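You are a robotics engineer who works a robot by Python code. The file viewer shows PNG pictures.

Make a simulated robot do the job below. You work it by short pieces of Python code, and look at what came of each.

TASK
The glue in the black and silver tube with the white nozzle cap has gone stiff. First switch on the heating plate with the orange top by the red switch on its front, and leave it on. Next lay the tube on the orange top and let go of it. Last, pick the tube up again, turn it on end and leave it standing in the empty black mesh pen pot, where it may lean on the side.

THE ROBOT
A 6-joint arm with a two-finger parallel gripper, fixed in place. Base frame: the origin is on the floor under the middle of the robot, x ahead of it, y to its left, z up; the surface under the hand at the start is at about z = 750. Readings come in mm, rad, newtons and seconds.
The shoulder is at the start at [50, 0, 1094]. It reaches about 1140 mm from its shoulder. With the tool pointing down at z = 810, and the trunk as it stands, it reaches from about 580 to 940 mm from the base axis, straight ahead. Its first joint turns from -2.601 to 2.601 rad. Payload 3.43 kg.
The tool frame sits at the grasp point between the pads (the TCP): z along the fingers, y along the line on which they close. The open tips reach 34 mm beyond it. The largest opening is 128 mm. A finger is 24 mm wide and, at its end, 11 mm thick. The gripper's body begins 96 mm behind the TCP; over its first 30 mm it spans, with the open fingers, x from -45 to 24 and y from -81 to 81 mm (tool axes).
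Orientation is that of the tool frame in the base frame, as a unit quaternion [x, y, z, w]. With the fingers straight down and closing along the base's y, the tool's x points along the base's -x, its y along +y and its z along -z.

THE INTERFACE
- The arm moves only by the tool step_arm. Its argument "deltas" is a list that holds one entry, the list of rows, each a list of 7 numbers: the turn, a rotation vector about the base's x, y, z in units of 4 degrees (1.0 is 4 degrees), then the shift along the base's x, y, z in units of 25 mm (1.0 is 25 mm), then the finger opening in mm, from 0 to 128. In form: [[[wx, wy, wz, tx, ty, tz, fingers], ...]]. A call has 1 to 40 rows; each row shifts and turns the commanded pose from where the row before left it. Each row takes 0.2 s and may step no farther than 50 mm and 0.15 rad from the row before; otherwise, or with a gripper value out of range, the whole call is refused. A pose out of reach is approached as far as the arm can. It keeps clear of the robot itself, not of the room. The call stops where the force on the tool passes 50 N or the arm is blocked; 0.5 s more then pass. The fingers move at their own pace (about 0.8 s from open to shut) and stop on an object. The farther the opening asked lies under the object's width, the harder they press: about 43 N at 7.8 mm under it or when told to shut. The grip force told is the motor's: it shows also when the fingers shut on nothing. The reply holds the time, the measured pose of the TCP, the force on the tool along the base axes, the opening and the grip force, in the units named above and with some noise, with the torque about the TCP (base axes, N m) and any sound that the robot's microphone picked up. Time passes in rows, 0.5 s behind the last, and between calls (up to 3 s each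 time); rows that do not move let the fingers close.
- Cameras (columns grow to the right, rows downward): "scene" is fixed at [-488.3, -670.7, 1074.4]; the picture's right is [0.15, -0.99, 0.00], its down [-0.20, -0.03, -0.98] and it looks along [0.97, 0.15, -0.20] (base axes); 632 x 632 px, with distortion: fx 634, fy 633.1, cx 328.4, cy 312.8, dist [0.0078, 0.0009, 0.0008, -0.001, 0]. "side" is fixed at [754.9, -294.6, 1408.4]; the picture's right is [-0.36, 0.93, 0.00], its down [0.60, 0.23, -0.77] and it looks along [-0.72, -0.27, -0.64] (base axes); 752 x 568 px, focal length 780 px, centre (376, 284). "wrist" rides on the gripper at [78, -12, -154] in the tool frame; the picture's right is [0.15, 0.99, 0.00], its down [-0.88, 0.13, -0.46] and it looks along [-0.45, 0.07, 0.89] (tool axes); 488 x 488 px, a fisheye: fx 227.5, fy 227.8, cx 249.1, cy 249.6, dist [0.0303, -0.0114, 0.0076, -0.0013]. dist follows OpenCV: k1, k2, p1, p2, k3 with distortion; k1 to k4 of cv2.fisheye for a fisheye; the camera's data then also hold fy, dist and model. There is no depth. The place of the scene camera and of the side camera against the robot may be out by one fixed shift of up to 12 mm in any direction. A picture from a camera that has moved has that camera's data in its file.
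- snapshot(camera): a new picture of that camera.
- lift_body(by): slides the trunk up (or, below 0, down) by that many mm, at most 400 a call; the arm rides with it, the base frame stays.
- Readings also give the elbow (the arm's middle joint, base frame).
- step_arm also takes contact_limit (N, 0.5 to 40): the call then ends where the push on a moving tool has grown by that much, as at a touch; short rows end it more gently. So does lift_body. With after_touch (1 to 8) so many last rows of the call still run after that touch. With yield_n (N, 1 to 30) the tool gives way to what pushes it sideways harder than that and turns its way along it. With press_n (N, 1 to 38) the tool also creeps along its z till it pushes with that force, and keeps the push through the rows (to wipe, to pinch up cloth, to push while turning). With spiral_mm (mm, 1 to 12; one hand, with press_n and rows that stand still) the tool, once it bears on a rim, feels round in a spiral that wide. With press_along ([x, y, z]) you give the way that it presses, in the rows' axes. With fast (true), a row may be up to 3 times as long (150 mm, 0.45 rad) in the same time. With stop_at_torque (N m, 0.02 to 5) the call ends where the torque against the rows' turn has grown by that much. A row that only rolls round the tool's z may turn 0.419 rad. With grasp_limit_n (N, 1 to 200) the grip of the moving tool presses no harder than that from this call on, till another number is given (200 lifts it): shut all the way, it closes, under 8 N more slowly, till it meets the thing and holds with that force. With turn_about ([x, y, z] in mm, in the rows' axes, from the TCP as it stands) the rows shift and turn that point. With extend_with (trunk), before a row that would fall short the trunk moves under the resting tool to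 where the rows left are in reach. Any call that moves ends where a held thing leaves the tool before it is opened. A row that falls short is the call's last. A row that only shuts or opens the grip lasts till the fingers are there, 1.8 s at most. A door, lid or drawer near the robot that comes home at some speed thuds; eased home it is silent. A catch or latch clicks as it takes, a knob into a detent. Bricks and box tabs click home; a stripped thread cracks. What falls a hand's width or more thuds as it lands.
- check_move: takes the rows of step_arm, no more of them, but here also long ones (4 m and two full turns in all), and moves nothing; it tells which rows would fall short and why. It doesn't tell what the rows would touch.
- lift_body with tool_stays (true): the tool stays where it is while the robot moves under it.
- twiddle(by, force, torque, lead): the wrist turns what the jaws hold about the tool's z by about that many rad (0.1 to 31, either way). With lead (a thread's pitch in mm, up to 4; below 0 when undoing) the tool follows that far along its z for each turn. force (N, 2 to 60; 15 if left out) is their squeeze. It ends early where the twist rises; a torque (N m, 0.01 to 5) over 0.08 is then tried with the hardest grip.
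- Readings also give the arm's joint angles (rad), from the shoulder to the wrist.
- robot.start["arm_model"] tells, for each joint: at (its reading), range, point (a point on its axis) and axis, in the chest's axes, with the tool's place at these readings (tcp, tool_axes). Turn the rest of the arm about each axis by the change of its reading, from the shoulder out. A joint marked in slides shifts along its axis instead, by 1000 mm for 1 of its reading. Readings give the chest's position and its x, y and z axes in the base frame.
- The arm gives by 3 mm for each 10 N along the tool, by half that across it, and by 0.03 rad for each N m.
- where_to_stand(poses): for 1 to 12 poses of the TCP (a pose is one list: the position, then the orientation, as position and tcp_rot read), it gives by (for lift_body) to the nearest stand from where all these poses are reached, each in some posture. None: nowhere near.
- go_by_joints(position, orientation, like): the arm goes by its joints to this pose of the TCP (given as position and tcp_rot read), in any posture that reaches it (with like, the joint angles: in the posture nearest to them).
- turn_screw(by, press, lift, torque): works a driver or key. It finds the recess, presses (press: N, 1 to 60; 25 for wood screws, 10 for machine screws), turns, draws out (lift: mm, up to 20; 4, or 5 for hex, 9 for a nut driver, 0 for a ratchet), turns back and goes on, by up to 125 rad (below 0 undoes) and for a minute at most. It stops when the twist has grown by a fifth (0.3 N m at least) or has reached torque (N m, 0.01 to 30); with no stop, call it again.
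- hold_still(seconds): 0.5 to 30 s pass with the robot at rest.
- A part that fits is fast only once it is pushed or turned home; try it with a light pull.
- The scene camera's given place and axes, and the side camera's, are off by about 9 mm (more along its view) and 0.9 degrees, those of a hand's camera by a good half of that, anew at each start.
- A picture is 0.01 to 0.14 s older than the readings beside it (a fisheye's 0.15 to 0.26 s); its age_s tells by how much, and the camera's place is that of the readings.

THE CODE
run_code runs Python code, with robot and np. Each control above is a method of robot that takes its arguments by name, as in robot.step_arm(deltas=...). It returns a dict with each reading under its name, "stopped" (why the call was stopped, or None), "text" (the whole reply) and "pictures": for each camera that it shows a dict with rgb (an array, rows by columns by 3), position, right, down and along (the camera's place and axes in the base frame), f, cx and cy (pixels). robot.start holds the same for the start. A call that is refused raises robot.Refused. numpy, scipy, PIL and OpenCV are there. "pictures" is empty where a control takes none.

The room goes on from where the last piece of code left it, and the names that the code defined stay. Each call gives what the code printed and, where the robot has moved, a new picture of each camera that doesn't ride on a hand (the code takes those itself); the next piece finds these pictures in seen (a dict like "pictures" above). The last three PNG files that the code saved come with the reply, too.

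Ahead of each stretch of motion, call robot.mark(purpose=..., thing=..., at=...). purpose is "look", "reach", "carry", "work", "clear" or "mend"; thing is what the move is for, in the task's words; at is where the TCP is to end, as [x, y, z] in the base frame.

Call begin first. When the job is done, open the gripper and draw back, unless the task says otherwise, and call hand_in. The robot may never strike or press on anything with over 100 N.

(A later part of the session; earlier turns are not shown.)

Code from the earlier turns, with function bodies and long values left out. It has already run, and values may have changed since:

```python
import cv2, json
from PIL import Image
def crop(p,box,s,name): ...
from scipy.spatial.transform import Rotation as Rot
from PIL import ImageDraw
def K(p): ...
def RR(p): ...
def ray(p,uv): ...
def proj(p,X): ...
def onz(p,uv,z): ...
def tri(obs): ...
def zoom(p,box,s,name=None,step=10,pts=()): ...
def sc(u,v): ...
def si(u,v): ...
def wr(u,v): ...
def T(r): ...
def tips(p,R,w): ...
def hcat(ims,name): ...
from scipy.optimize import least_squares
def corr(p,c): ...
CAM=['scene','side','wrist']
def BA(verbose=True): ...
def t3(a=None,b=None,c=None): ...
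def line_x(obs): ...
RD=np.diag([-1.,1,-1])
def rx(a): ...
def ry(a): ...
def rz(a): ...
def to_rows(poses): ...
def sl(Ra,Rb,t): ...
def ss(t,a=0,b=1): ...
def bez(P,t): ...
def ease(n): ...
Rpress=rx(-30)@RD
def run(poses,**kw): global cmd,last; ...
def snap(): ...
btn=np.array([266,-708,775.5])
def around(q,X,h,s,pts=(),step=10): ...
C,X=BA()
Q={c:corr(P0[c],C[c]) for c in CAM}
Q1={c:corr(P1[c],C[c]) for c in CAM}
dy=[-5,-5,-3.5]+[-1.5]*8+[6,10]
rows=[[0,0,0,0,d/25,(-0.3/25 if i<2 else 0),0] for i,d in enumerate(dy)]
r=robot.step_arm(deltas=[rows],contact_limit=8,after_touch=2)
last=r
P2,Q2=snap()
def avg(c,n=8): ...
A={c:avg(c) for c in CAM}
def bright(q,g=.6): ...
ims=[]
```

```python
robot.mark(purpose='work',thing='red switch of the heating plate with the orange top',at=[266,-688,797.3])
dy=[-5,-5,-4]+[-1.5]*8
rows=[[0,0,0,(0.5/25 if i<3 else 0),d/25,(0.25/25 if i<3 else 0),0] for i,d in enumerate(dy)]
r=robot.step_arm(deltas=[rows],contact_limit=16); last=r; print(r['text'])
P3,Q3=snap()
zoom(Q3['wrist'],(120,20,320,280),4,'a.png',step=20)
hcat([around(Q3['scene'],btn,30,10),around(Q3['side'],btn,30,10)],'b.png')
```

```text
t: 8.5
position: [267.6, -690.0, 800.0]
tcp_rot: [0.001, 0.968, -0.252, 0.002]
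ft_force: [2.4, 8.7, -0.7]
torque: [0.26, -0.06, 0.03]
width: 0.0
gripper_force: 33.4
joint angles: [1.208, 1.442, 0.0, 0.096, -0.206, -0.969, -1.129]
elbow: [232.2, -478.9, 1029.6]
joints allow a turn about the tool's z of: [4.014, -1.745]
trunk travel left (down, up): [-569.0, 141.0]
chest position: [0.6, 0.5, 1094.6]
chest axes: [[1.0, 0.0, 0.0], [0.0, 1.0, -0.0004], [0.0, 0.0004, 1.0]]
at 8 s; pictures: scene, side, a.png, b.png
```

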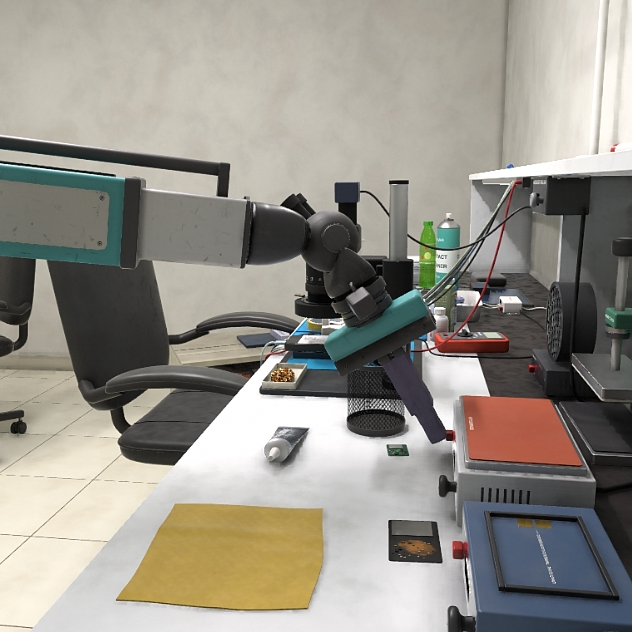

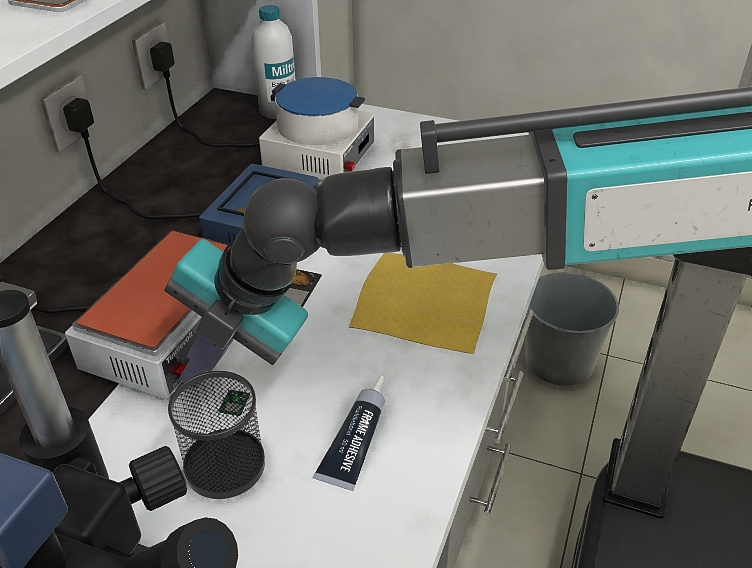

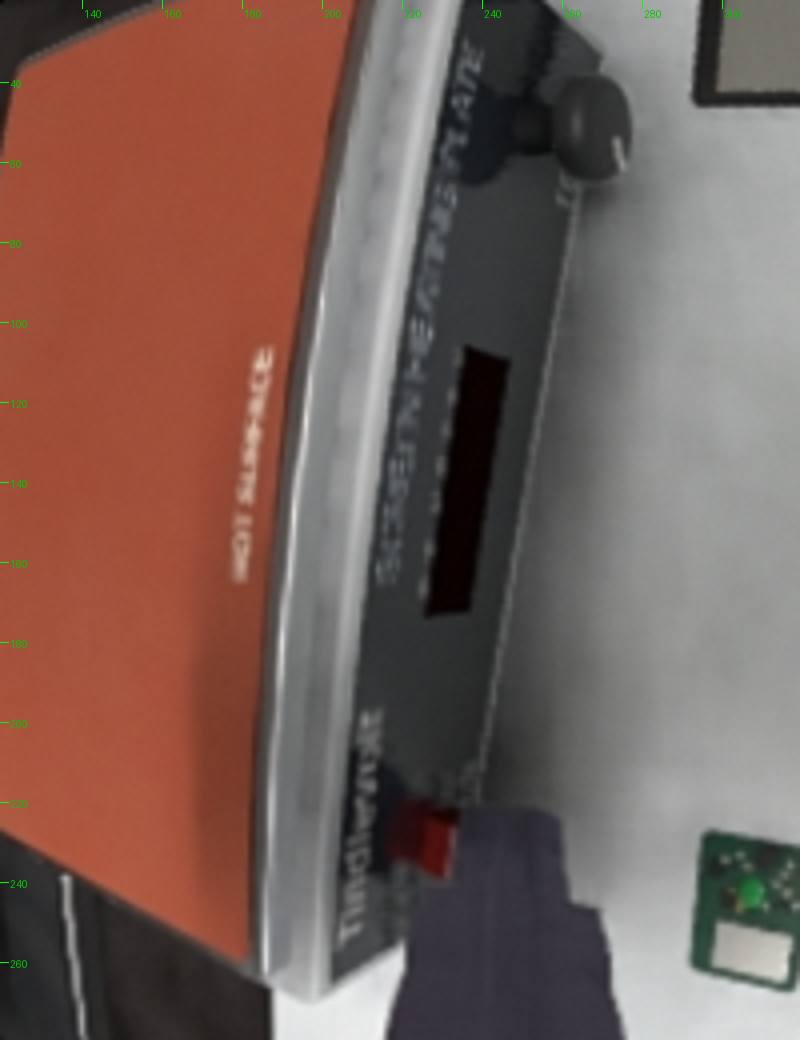

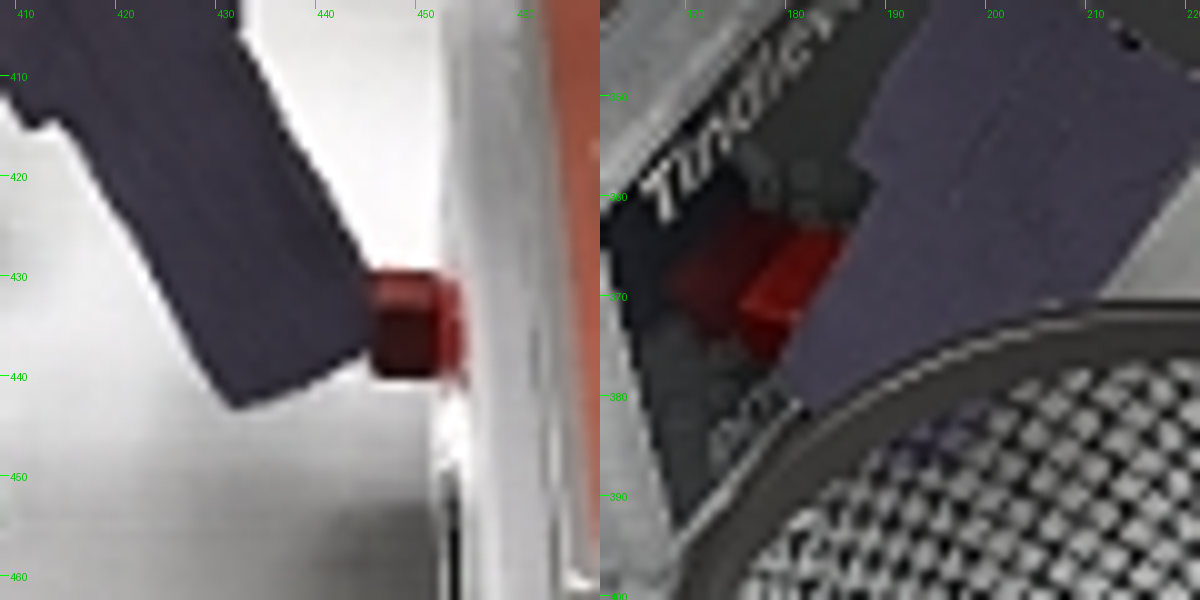

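```python
A3={c:avg(c) for c in CAM}
def redch(q):
    q=dict(q); a=q['rgb'].astype(float); q['rgb']=np.clip(a*2.0,0,255).astype(np.uint8); return q
hcat([zoom(redch(Q1['wrist']),(200,210,230,240),15,step=5),zoom(redch(A['wrist']),(199,212,229,242),15,step=5),zoom(redch(A3['wrist']),(213,214,243,244),15,step=5)],'a.png')
hcat([zoom(redch(Q['side']),(165,355,205,395),12,step=5),zoom(redch(A['side']),(165,355,205,395),12,step=5),zoom(redch(A3['side']),(160,354,200,394),12,step=5)],'b.png')
def near(q,box,s):
    im=Image.fromarray(q['rgb']).crop(box); return im.resize((im.width*s,im.height*s),Image.NEAREST)
hcat([near(bright(A['scene']),(435,425,457,447),20),near(bright(A3['scene']),(440,425,462,447),20),near(bright(A['scene']),(448,537,472,562),18)],'c.png')
```

```text
at 8 s; pictures: a.png, b.png, c.png
```

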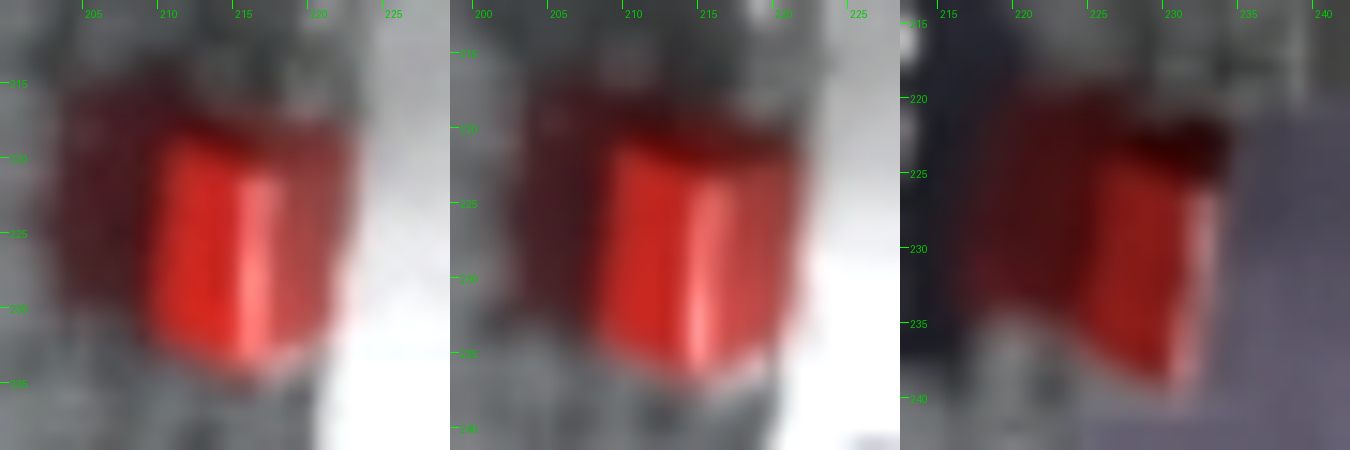

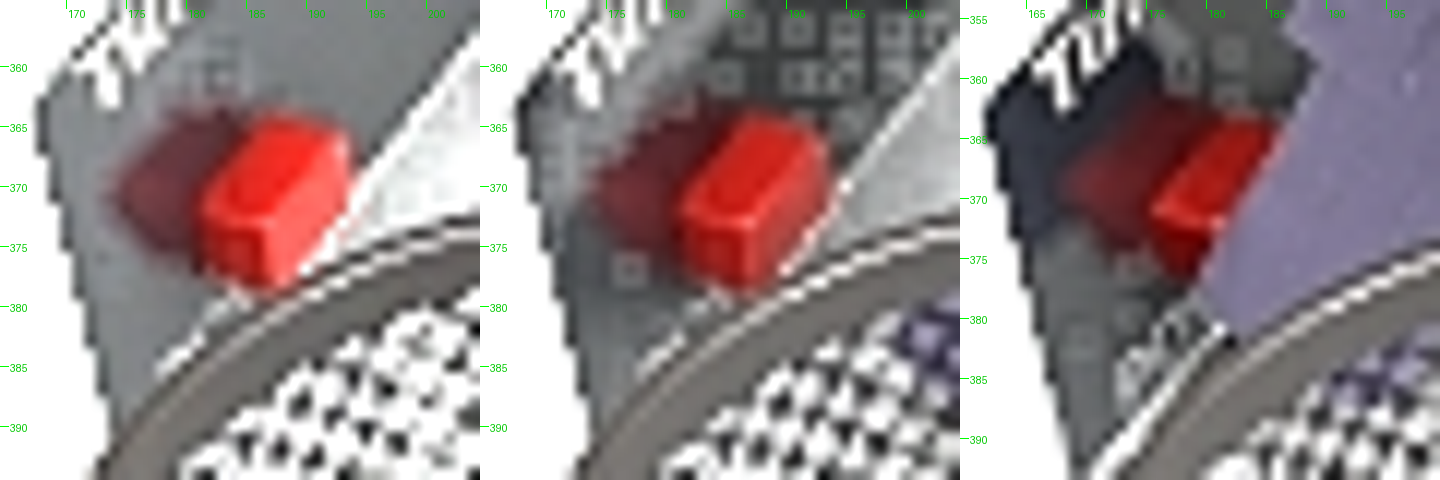

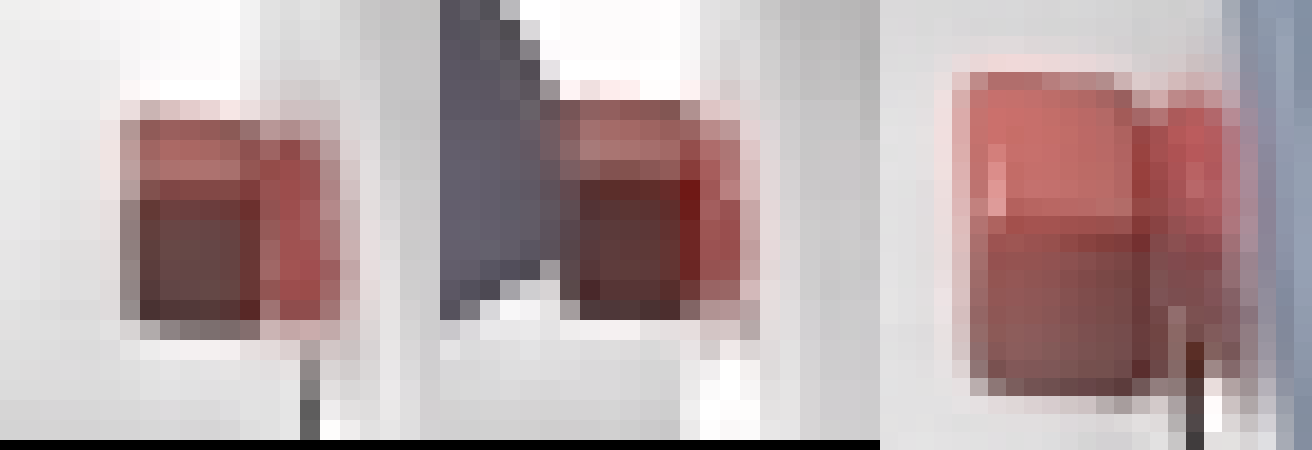

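```python
from scipy.ndimage import map_coordinates, gaussian_filter
def projN(p,Xs):
    c=(np.asarray(Xs,float)-p['position'])@RR(p)
    if p.get('model')=='fisheye':
        r=np.hypot(c[:,0],c[:,1]); th=np.arctan2(r,c[:,2]); k=p['dist']; td=th*(1+k[0]*th**2+k[1]*th**4+k[2]*th**6+k[3]*th**8)
        return np.c_[p['f']*td*c[:,0]/r+p['cx'],p['fy']*td*c[:,1]/r+p['cy']]
    return cv2.projectPoints(c.reshape(-1,1,3),np.zeros(3),np.zeros(3),K(p),np.array(p.get('dist',np.zeros(5)),float))[0][:,0]
def samp(q,Xs,order=1):
    uv=projN(q,Xs); return np.stack([map_coordinates(q['rgb'][...,i].astype(float),[uv[:,1],uv[:,0]],order=order) for i in range(3)],-1)
def mv(Xs,v):
    c=np.array([266,-714,0.]); return (Xs-c)@rz(v[2]).T+c+[v[0],v[1],0]
g=lambda xs,ys,zs: np.array(np.meshgrid(xs,ys,zs)).reshape(3,-1).T.astype(float)
top=g(np.arange(90,288,1.5),np.arange(-838,-723,1.5),[820])
topside=top[(top[:,0]>230)|(top[:,1]<-805)]
vent=g([290.5],np.arange(-820,-730,1.),np.arange(760,800,1.))
def plate_shift(B,v0=(2,-6,-2)):
    def res(v):
        return np.r_[(samp(B['scene'],mv(top,v))-samp(A['scene'],top)).ravel(),(samp(B['side'],mv(np.r_[topside,vent],v))-samp(A['side'],np.r_[topside,vent])).ravel()]
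    return least_squares(res,v0,diff_step=1e-2,loss='soft_l1',f_scale=8).x
v3=plate_shift(A3); print(v3)
def boxpts(c,h):
    out=[]
    for a in range(3):
        for s1 in(-1,1):
            for s2 in(-1,1):
                e=np.zeros((2,3)); e[:,a]=[-1,1]; e[:,(a+1)%3]=s1; e[:,(a+2)%3]=s2; out.append(c+e*h)
    return out
def showbox(q,v,h=14,s=15,c=np.array([266,-713.3,773.5]),hs=np.array([7.5,4.2,4.6])):
    cc=mv(c[None],v)[0]; u0,v0=np.round(proj(q,cc)).astype(int); box=(int(u0-h),int(v0-h),int(u0+h),int(v0+h))
    im=zoom(bright(q),box,s,step=5); d=ImageDraw.Draw(im)
    for e in boxpts(c,hs):
        uv=(projN(q,mv(e,v))+.5-box[:2])*s; d.line([tuple(uv[0]),tuple(uv[1])],fill=(0,255,255))
    return im
def grid(rows,name):
    W=max(sum(i.width for i in r) for r in rows);H=sum(r[0].height for r in rows);o=Image.new('RGB',(W,H));y=0
    for r in rows:
        x=0
        for i in r:o.paste(i,(x,y));x+=i.width
        y+=r[0].height
    o.save(name)
grid([[showbox(A[c],(0,0,0)) for c in CAM],[showbox(A3[c],v3) for c in CAM]],'a.png')
def rect(q,v):
    xs=np.arange(292,215,-.125); zs=np.arange(810,748,-.125)
    Xs=np.array([[x,-718.3,z] for z in zs for x in xs]); return Image.fromarray(np.clip(samp(bright(q),mv(Xs,v),3),0,255).reshape(len(zs),len(xs),3).astype(np.uint8))
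grid([[rect(Q['side'],(0,0,0)),rect(A3['side'],v3)],[rect(A['wrist'],(0,0,0)),rect(A3['wrist'],v3)]],'b.png')
```

```text
[ 1.34 -6.15 -1.67]
at 8 s; pictures: a.png, b.png
```

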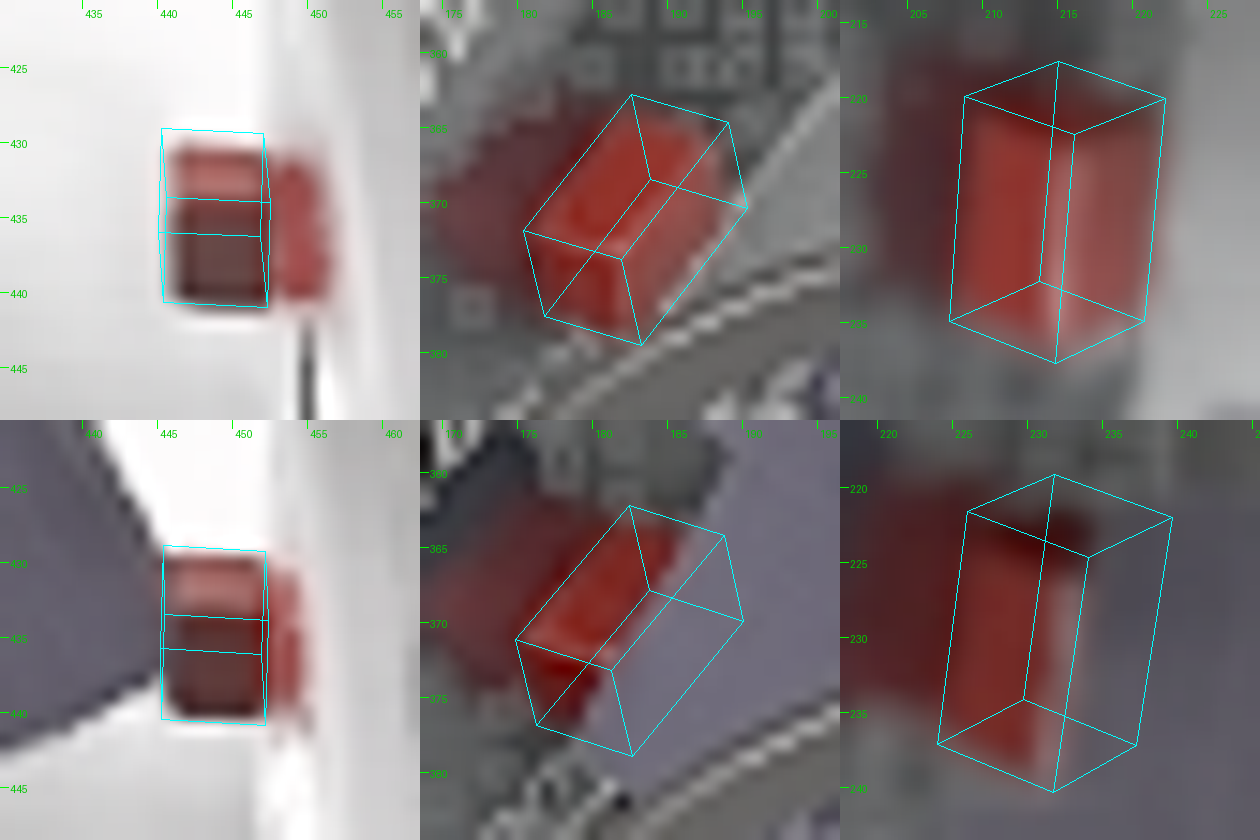

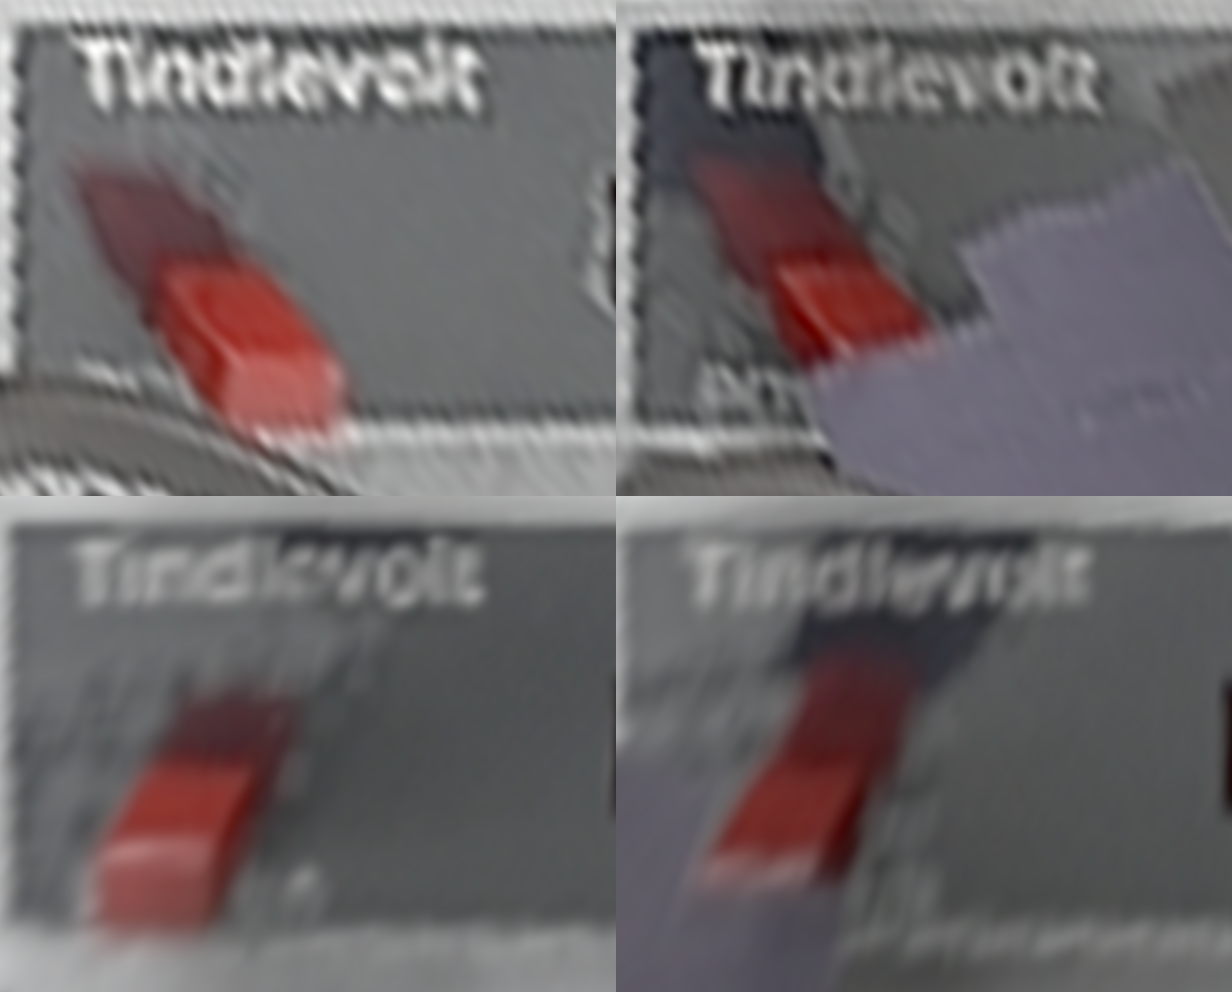

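```python
c0=np.array([266,-713.3,773.5])
def mv6(Xs,v): return (Xs-c0)@Rot.from_rotvec(np.radians(v[3:])).as_matrix().T+c0+v[:3]
txt=g(np.arange(245,290,.7),[-718.3],np.arange(796,811,.7))
nearside=g([88],np.arange(-840,-716,1.),np.arange(775,812,1.))
def blur(q):
    q=dict(q); q['rgb']=gaussian_filter(q['rgb'].astype(float),(0.7,0.7,0)); return q
Ab={c:blur(A[c]) for c in CAM}; Bb={c:blur(A3[c]) for c in CAM}
S1=np.r_[top,nearside]; S2=np.r_[topside,vent]
r1=samp(Ab['scene'],S1); r2=samp(Ab['side'],S2)
def res(v): return np.r_[(samp(Bb['scene'],mv6(S1,v))-r1).ravel(),(samp(Bb['side'],mv6(S2,v))-r2).ravel()]
v6=least_squares(lambda w:res(w-100),np.array([1.3,-6,0,0,0,-1.7])+100,diff_step=3e-4,loss='soft_l1',f_scale=5,xtol=1e-12).x-100; print(v6)
np.set_printoptions(linewidth=200)
print(A['scene']['rgb'][428:444,439:450,1]); print(A3['scene']['rgb'][428:444,444:455,1])
for e in ([-7,4,-4.5],[-7,-4,-4.5],[7,4,4.5],[7,-4,4.5]): print(projN(A['scene'],(c0+e)[None]),projN(A['scene'],mv6((c0+e)[None],v6)))
```

```text
[ 1.52 -5.96  0.04  0.01 -0.02 -1.67]
[[225 226 238 246 247 248 248 253 227 200 190]
 [223 226 241 249 255 255 255 255 221 193 178]
 [221 226 202 143 161 177 190 215 203 182 160]
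 [218 212 107  46  50  48  46  45  65 107  95]
 [216 212 112  55  59  57  57  53  38  54  33]
 [214 212 118  64  66  67  67  65  42  34  35]
 [212 212 114  38  30  31  31  32  24  39  35]
 [210 205  80  21  26  25  24  22  16  39  36]
 [210 204  78  25  30  30  29  27  20  45  39]
 [204 202  80  25  31  31  30  28  20  53  39]
 [203 201  88  24  30  30  30  28  20  57  40]
 [204 198  87  22  29  30  31  29  20  41  35]
 [198 199  95  17  20  21  22  19  12  68  35]
 [201 207 187 132  85  69  64  60  63 143 126]
 [198 200 212 225 230 232 231 228 205 197 182]
 [199 201 204 209 213 209 211 212 208 205 209]]
[[ 35 210 255 254 254 251 254 255 238 204 188]
 [ 41 101 236 206 225 229 252 252 234 199 175]
 [ 51  38  41  51  50  44  44  42 100 167 180]
 [ 47  47  46  65  60  58  54  50  54  93 107]
 [ 44  47  56  75  70  67  63  59  36  61  71]
 [ 45  41  49  48  39  39  43  46  24  48  71]
 [ 44  38  33  16  15  14  15  14   5  43  81]
 [ 46  41  34  18  19  19  18  15   7  49  39]
 [ 46  39  30  23  22  21  20  17  11  41  36]
 [ 41  38  29  22  23  21  21  19  11  39  36]
 [ 33 109  31  20  23  23  22  19  11  39  40]
 [179 186  32  12  19  19  19  15  21  54  56]
 [234 212 114  22  20  21  17  15  55 102 105]
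 [220 211 226 229 232 232 209 205 201 166 168]
 [211 203 205 200 201 199 195 198 211 177 219]
 [203 202 200 196 196 193 189 189 218 228 255]]
[[440.58 440.47]] [[445.26 440.15]]
[[447.16 440.79]] [[451.84 440.54]]
[[440.44 429.32]] [[445.38 429.03]]
[[446.92 429.62]] [[451.87 429.4 ]]
at 8 s; pictures: none, as the robot has not moved
```

```python
robot.mark(purpose='work',thing='red switch of the heating plate with the orange top',at=[267.5,-690,805])
rows=[[0,0,0,0,0,1/25,0] for i in range(5)]
r=robot.step_arm(deltas=[rows],contact_limit=5); last=r; print(r['text'])
A4={c:avg(c,4) for c in CAM}
zoom(A4['wrist'],(120,20,320,280),4,'a.png',step=20)
grid([[showbox(A4[c],v3) for c in CAM]],'b.png')
```

```text
t: 9.8
position: [268.2, -691.2, 802.3]
tcp_rot: [0.001, 0.968, -0.252, 0.002]
ft_force: [3.0, 8.1, -0.7]
torque: [0.2, -0.03, 0.03]
width: 0.0
gripper_force: 33.3
joint angles: [1.208, 1.447, 0.0, 0.096, -0.208, -0.976, -1.127]
elbow: [230.9, -477.7, 1030.7]
joints allow a turn about the tool's z of: [4.014, -1.745]
trunk travel left (down, up): [-569.0, 141.0]
chest position: [0.6, 0.6, 1094.6]
chest axes: [[1.0, 0.0, 0.0], [0.0, 1.0, -0.0005], [0.0, 0.0005, 1.0]]
at 10 s; pictures: scene, side, a.png, b.png
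```

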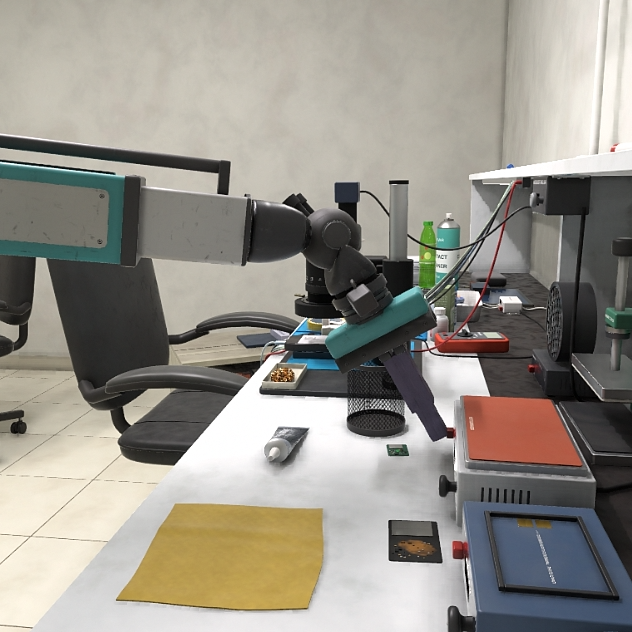

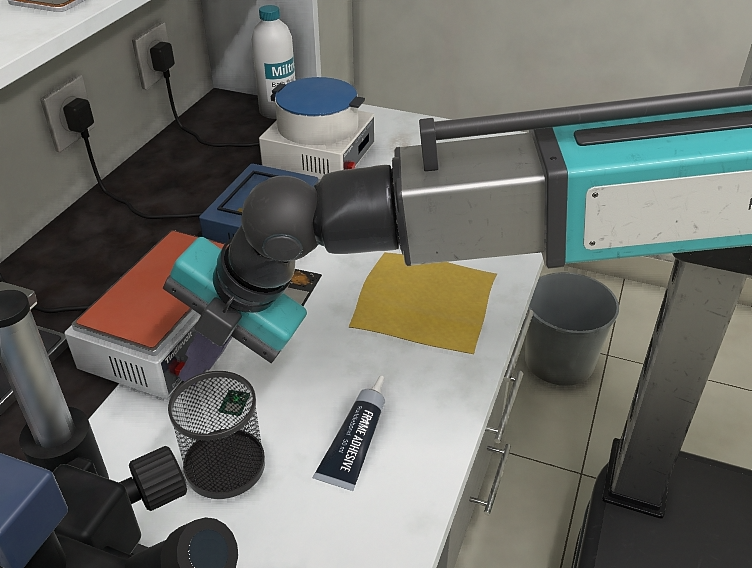

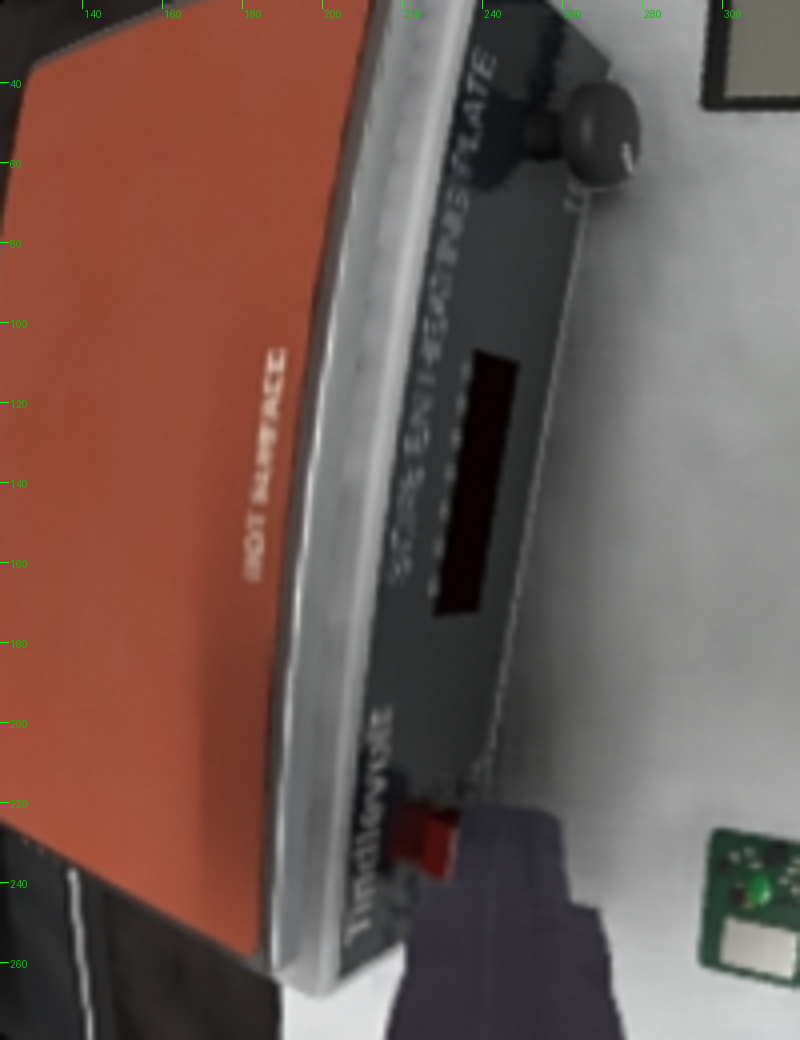

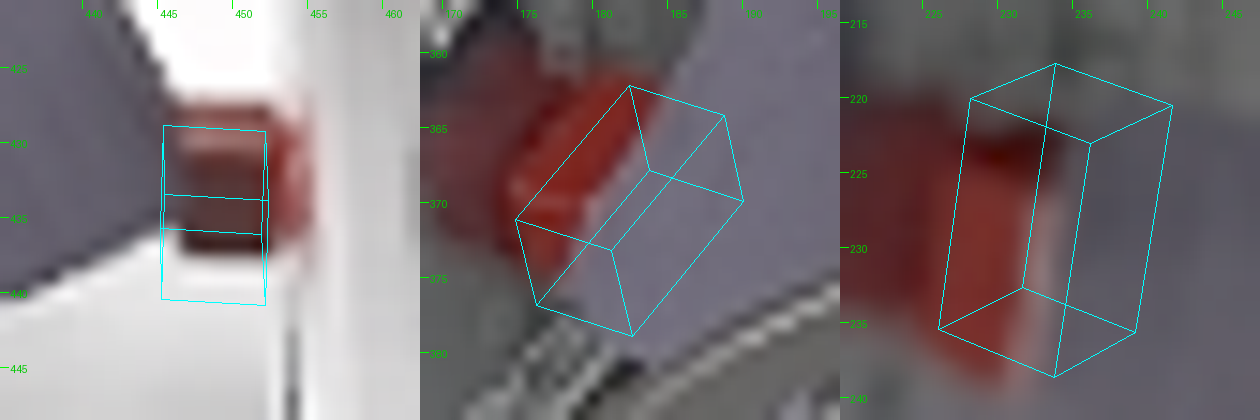

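```python
robot.mark(purpose='work',thing='red switch of the heating plate with the orange top',at=[268,-691,809])
rows=[[0,0,0,0,0.08/25,1/25,0] for i in range(8)]
r=robot.step_arm(deltas=[rows],contact_limit=3.5); last=r; print(r['text'])
A5={c:avg(c,4) for c in CAM}
zoom(A5['wrist'],(120,20,320,280),4,'a.png',step=20)
grid([[showbox(A5[c],v3,h=20,s=10) for c in CAM]],'b.png')
```

```text
t: 11.6
position: [267.5, -690.5, 806.7]
tcp_rot: [0.001, 0.967, -0.254, 0.0]
ft_force: [3.0, 4.8, -0.1]
torque: [0.12, -0.07, -0.02]
width: 0.0
gripper_force: 33.3
joint angles: [1.204, 1.452, 0.0, 0.094, -0.215, -0.979, -1.126]
elbow: [234.3, -477.3, 1030.9]
joints allow a turn about the tool's z of: [4.014, -1.745]
trunk travel left (down, up): [-569.0, 141.0]
chest position: [0.5, 0.3, 1094.6]
chest axes: [[1.0, 0.0, 0.0], [0.0, 1.0, -0.0002], [0.0, 0.0002, 1.0]]
heard: click
stopped in row 6: the force on the tool changed by as much as was asked; the commanded pose now lies on the row's line, as far along as the tool got
at 12 s; pictures: scene, side, a.png, b.png
```

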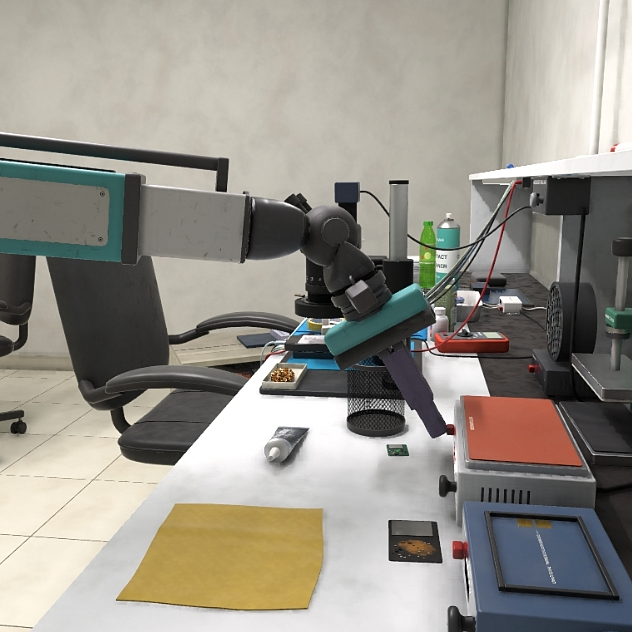

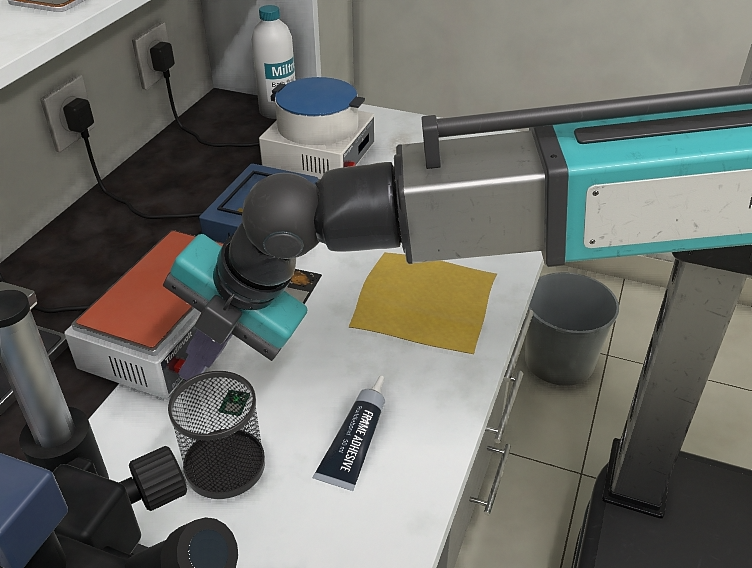

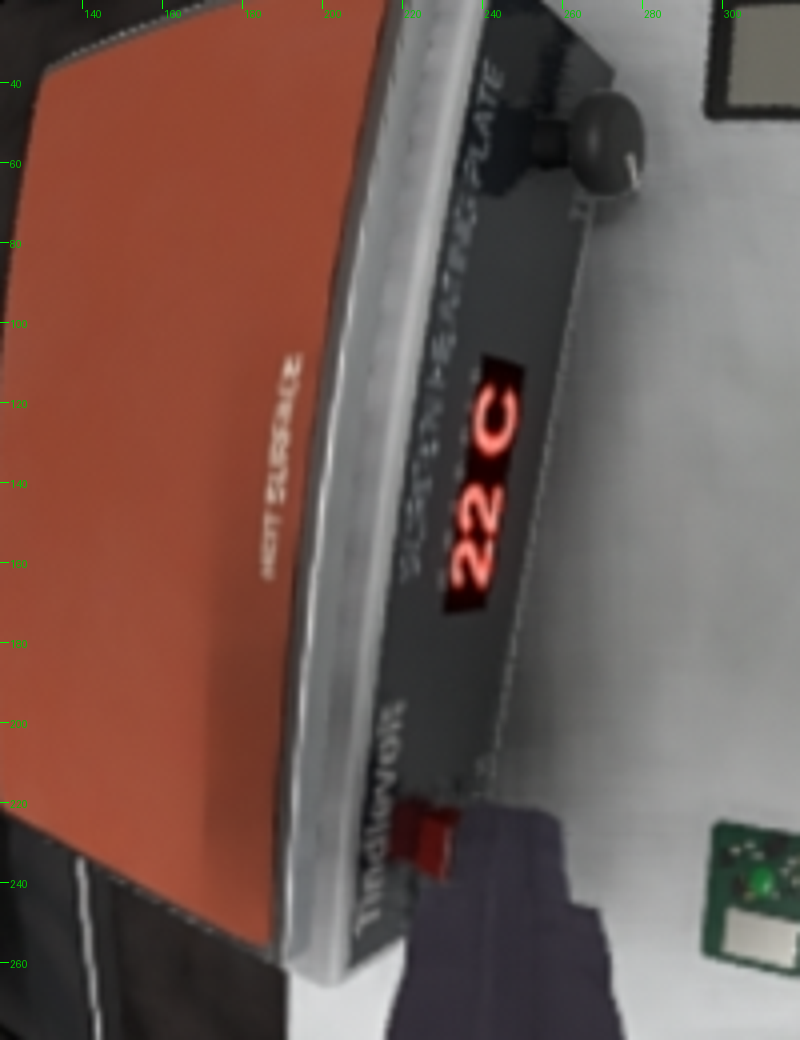

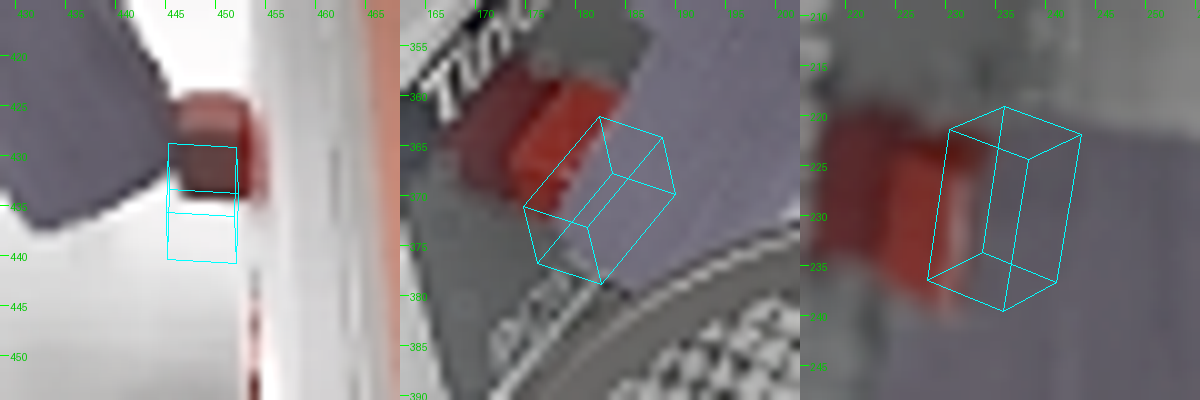

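```python
p,R=T(last); p=p+[-0.5,-1.2,0]; R=Rpress
robot.mark(purpose='reach',thing='black and silver glue tube',at=[245,-510.3,787.5])
G1=np.array([245,-510.3,787.5])
a=p+[0,1.5,2]; b=p+[-0.5,8,4]
poses=[(p,R,0),(a,R,0),(b,R,0)]
n=14
v=np.minimum(1,np.minimum((np.arange(n)+2.)/3,(n-np.arange(n)-.5)/5)); ts=np.cumsum(v)/v.sum()
for t in ts:
    w=60*ss(t,0.05,.55)
    poses.append((bez([b,[260,-625,830],[245,-510.3,880],[245,-510.3,850],G1],t),sl(R,RD,ss(t,0,.75)),float(w if w>14 else 0)))
for q in poses: print(q[0],round(q[2]))
r=run(poses)
P6,Q6=snap(); p6,R6=T(r); tp6=tips(p6,R6,r['width'])
zoom(Q6['wrist'],(0,0,488,488),2,'a.png',step=40,pts=tp6+[X['nozzle'],X['crimpL'],X['crimpR']])
hcat([around(Q6['scene'],G1-[0,0,20],50,6,tp6),around(Q6['side'],G1-[0,0,20],75,4,tp6)],'b.png')
```

```text
[ 267.  -691.7  806.7] 0
[ 267.  -690.2  808.7] 0
[ 266.5 -683.7  810.7] 0
[ 264.79 -668.63  815.87] 0
[ 261.78 -643.3   824.93] 0
[ 258.54 -616.84  834.12] 19
[ 255.34 -591.23  842.07] 35
[ 252.41 -568.02  847.64] 50
[ 249.9  -548.32  849.94] 59
[ 247.91 -532.8   848.32] 60
[ 246.48 -521.67  842.38] 60
[ 245.58 -514.73  831.96] 60
[ 245.16 -511.53  818.83] 60
[ 245.03 -510.53  806.29] 60
[ 245.   -510.32  796.2 ] 60
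[ 245.   -510.3   789.72] 60
[ 245.  -510.3  787.5] 60
t: 15.2
position: [245.9, -511.2, 786.3]
tcp_rot: [0.001, 1.0, 0.0, -0.001]
ft_force: [0.4, -0.2, -0.3]
torque: [0.02, -0.03, 0.01]
width: 58.6
gripper_force: 0.2
joint angles: [1.203, 1.459, 0.0, 0.031, -0.002, -1.459, -1.203]
elbow: [211.1, -418.1, 1044.6]
joints allow a turn about the tool's z of: [4.189, -1.745]
trunk travel left (down, up): [-569.0, 141.0]
chest position: [0.4, 0.0, 1094.6]
chest axes: [[1.0, 0.0, 0.0001], [0.0, 1.0, 0.0001], [-0.0001, -0.0001, 1.0]]
at 15 s; pictures: scene, side, a.png, b.png
```

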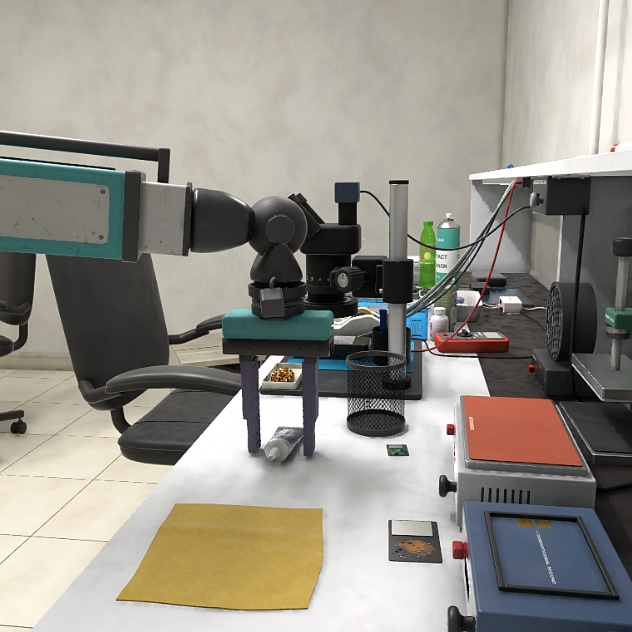

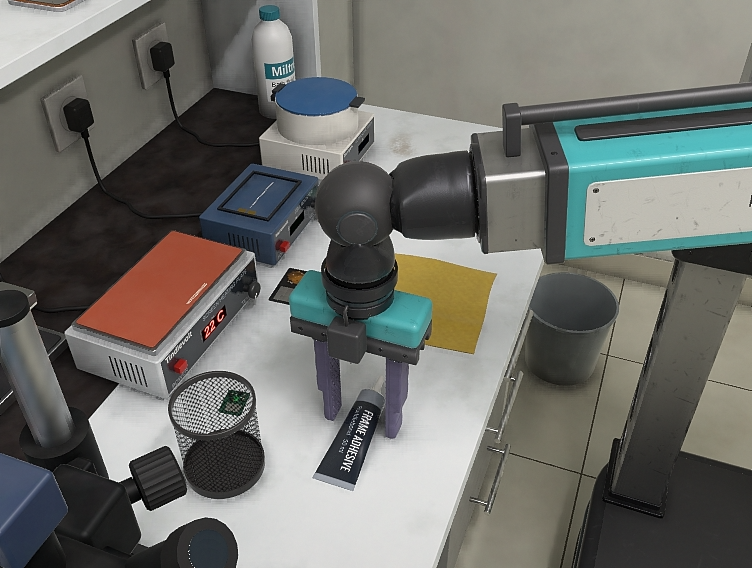

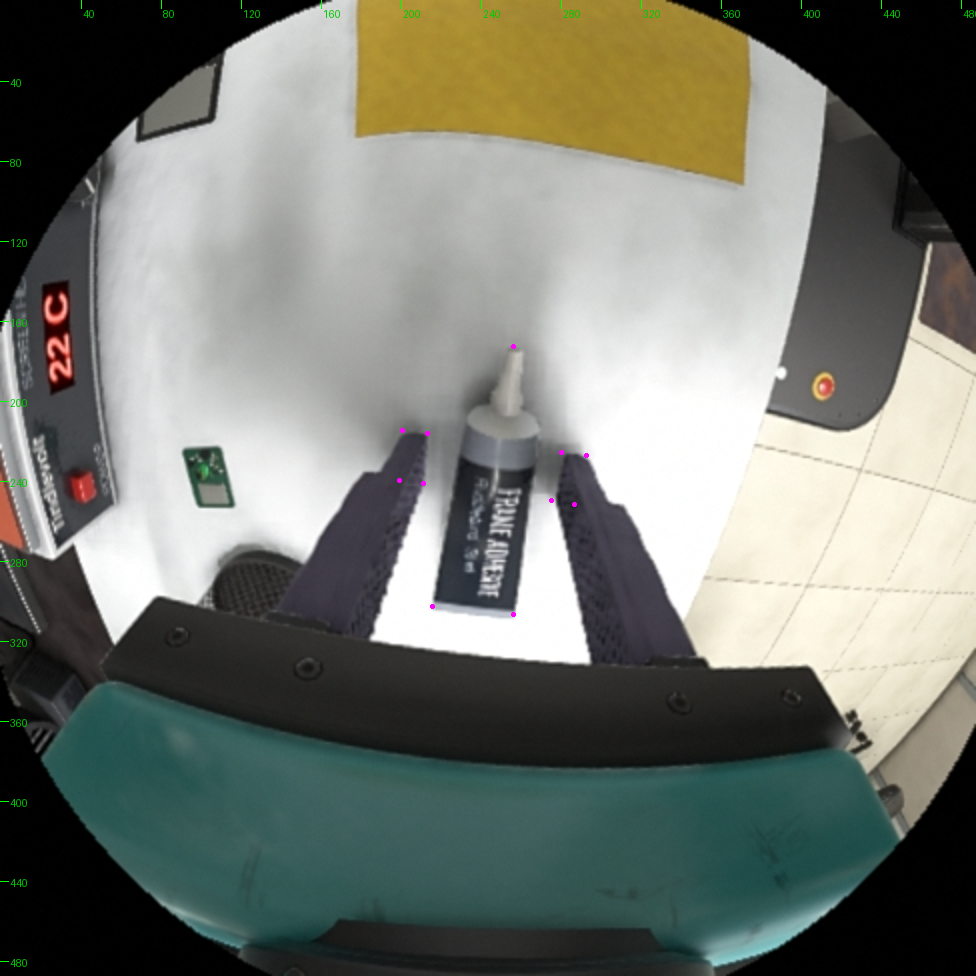

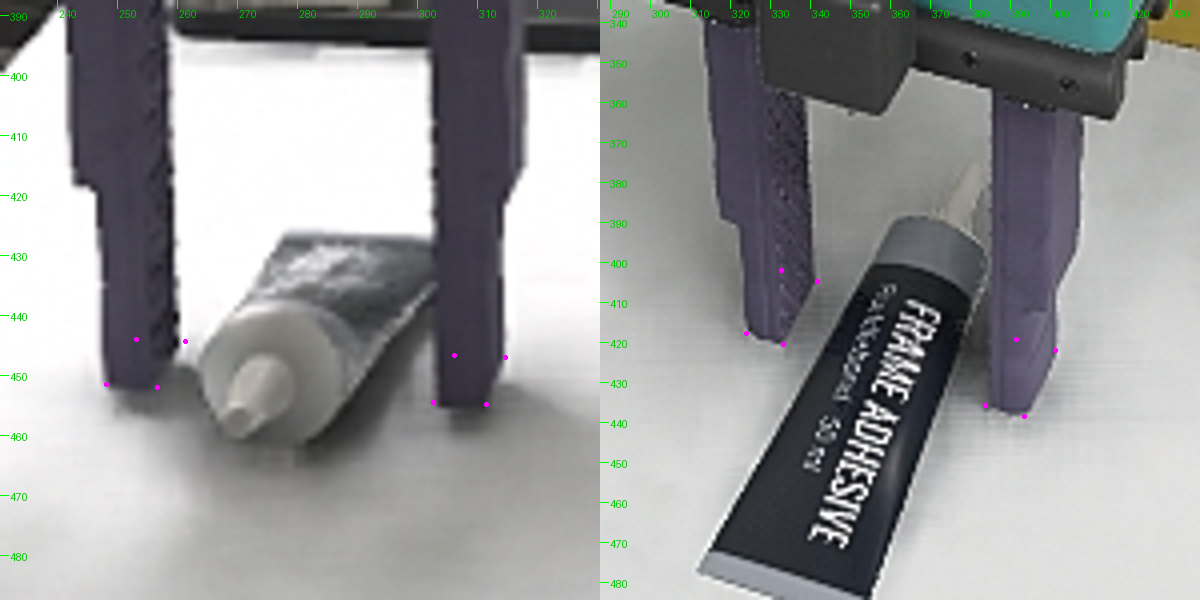

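```python
r=robot.step_arm(deltas=[[[0,0,0,0,0,0,0]]],grasp_limit_n=16); last=r; print(r['text'])
P7,Q7=snap()
zoom(Q7['wrist'],(170,150,330,330),5,'a.png',step=20)
```

```text
t: 17.8
position: [245.7, -511.1, 786.1]
tcp_rot: [0.001, 1.0, 0.0, -0.001]
ft_force: [0.0, 0.1, 0.5]
mean force: [-0.09, -0.03, 0.1]
torque: [0.01, 0.02, -0.01]
width: 34.3
gripper_force: 12.4
joint angles: [1.204, 1.459, 0.0, 0.031, -0.002, -1.459, -1.204]
elbow: [209.1, -418.4, 1043.0]
joints allow a turn about the tool's z of: [4.189, -1.745]
trunk travel left (down, up): [-569.0, 141.0]
chest position: [0.4, 0.1, 1094.6]
chest axes: [[1.0, 0.0, 0.0002], [0.0, 1.0, 0.0], [-0.0002, 0.0, 1.0]]
at 18 s; pictures: scene, side, a.png
```

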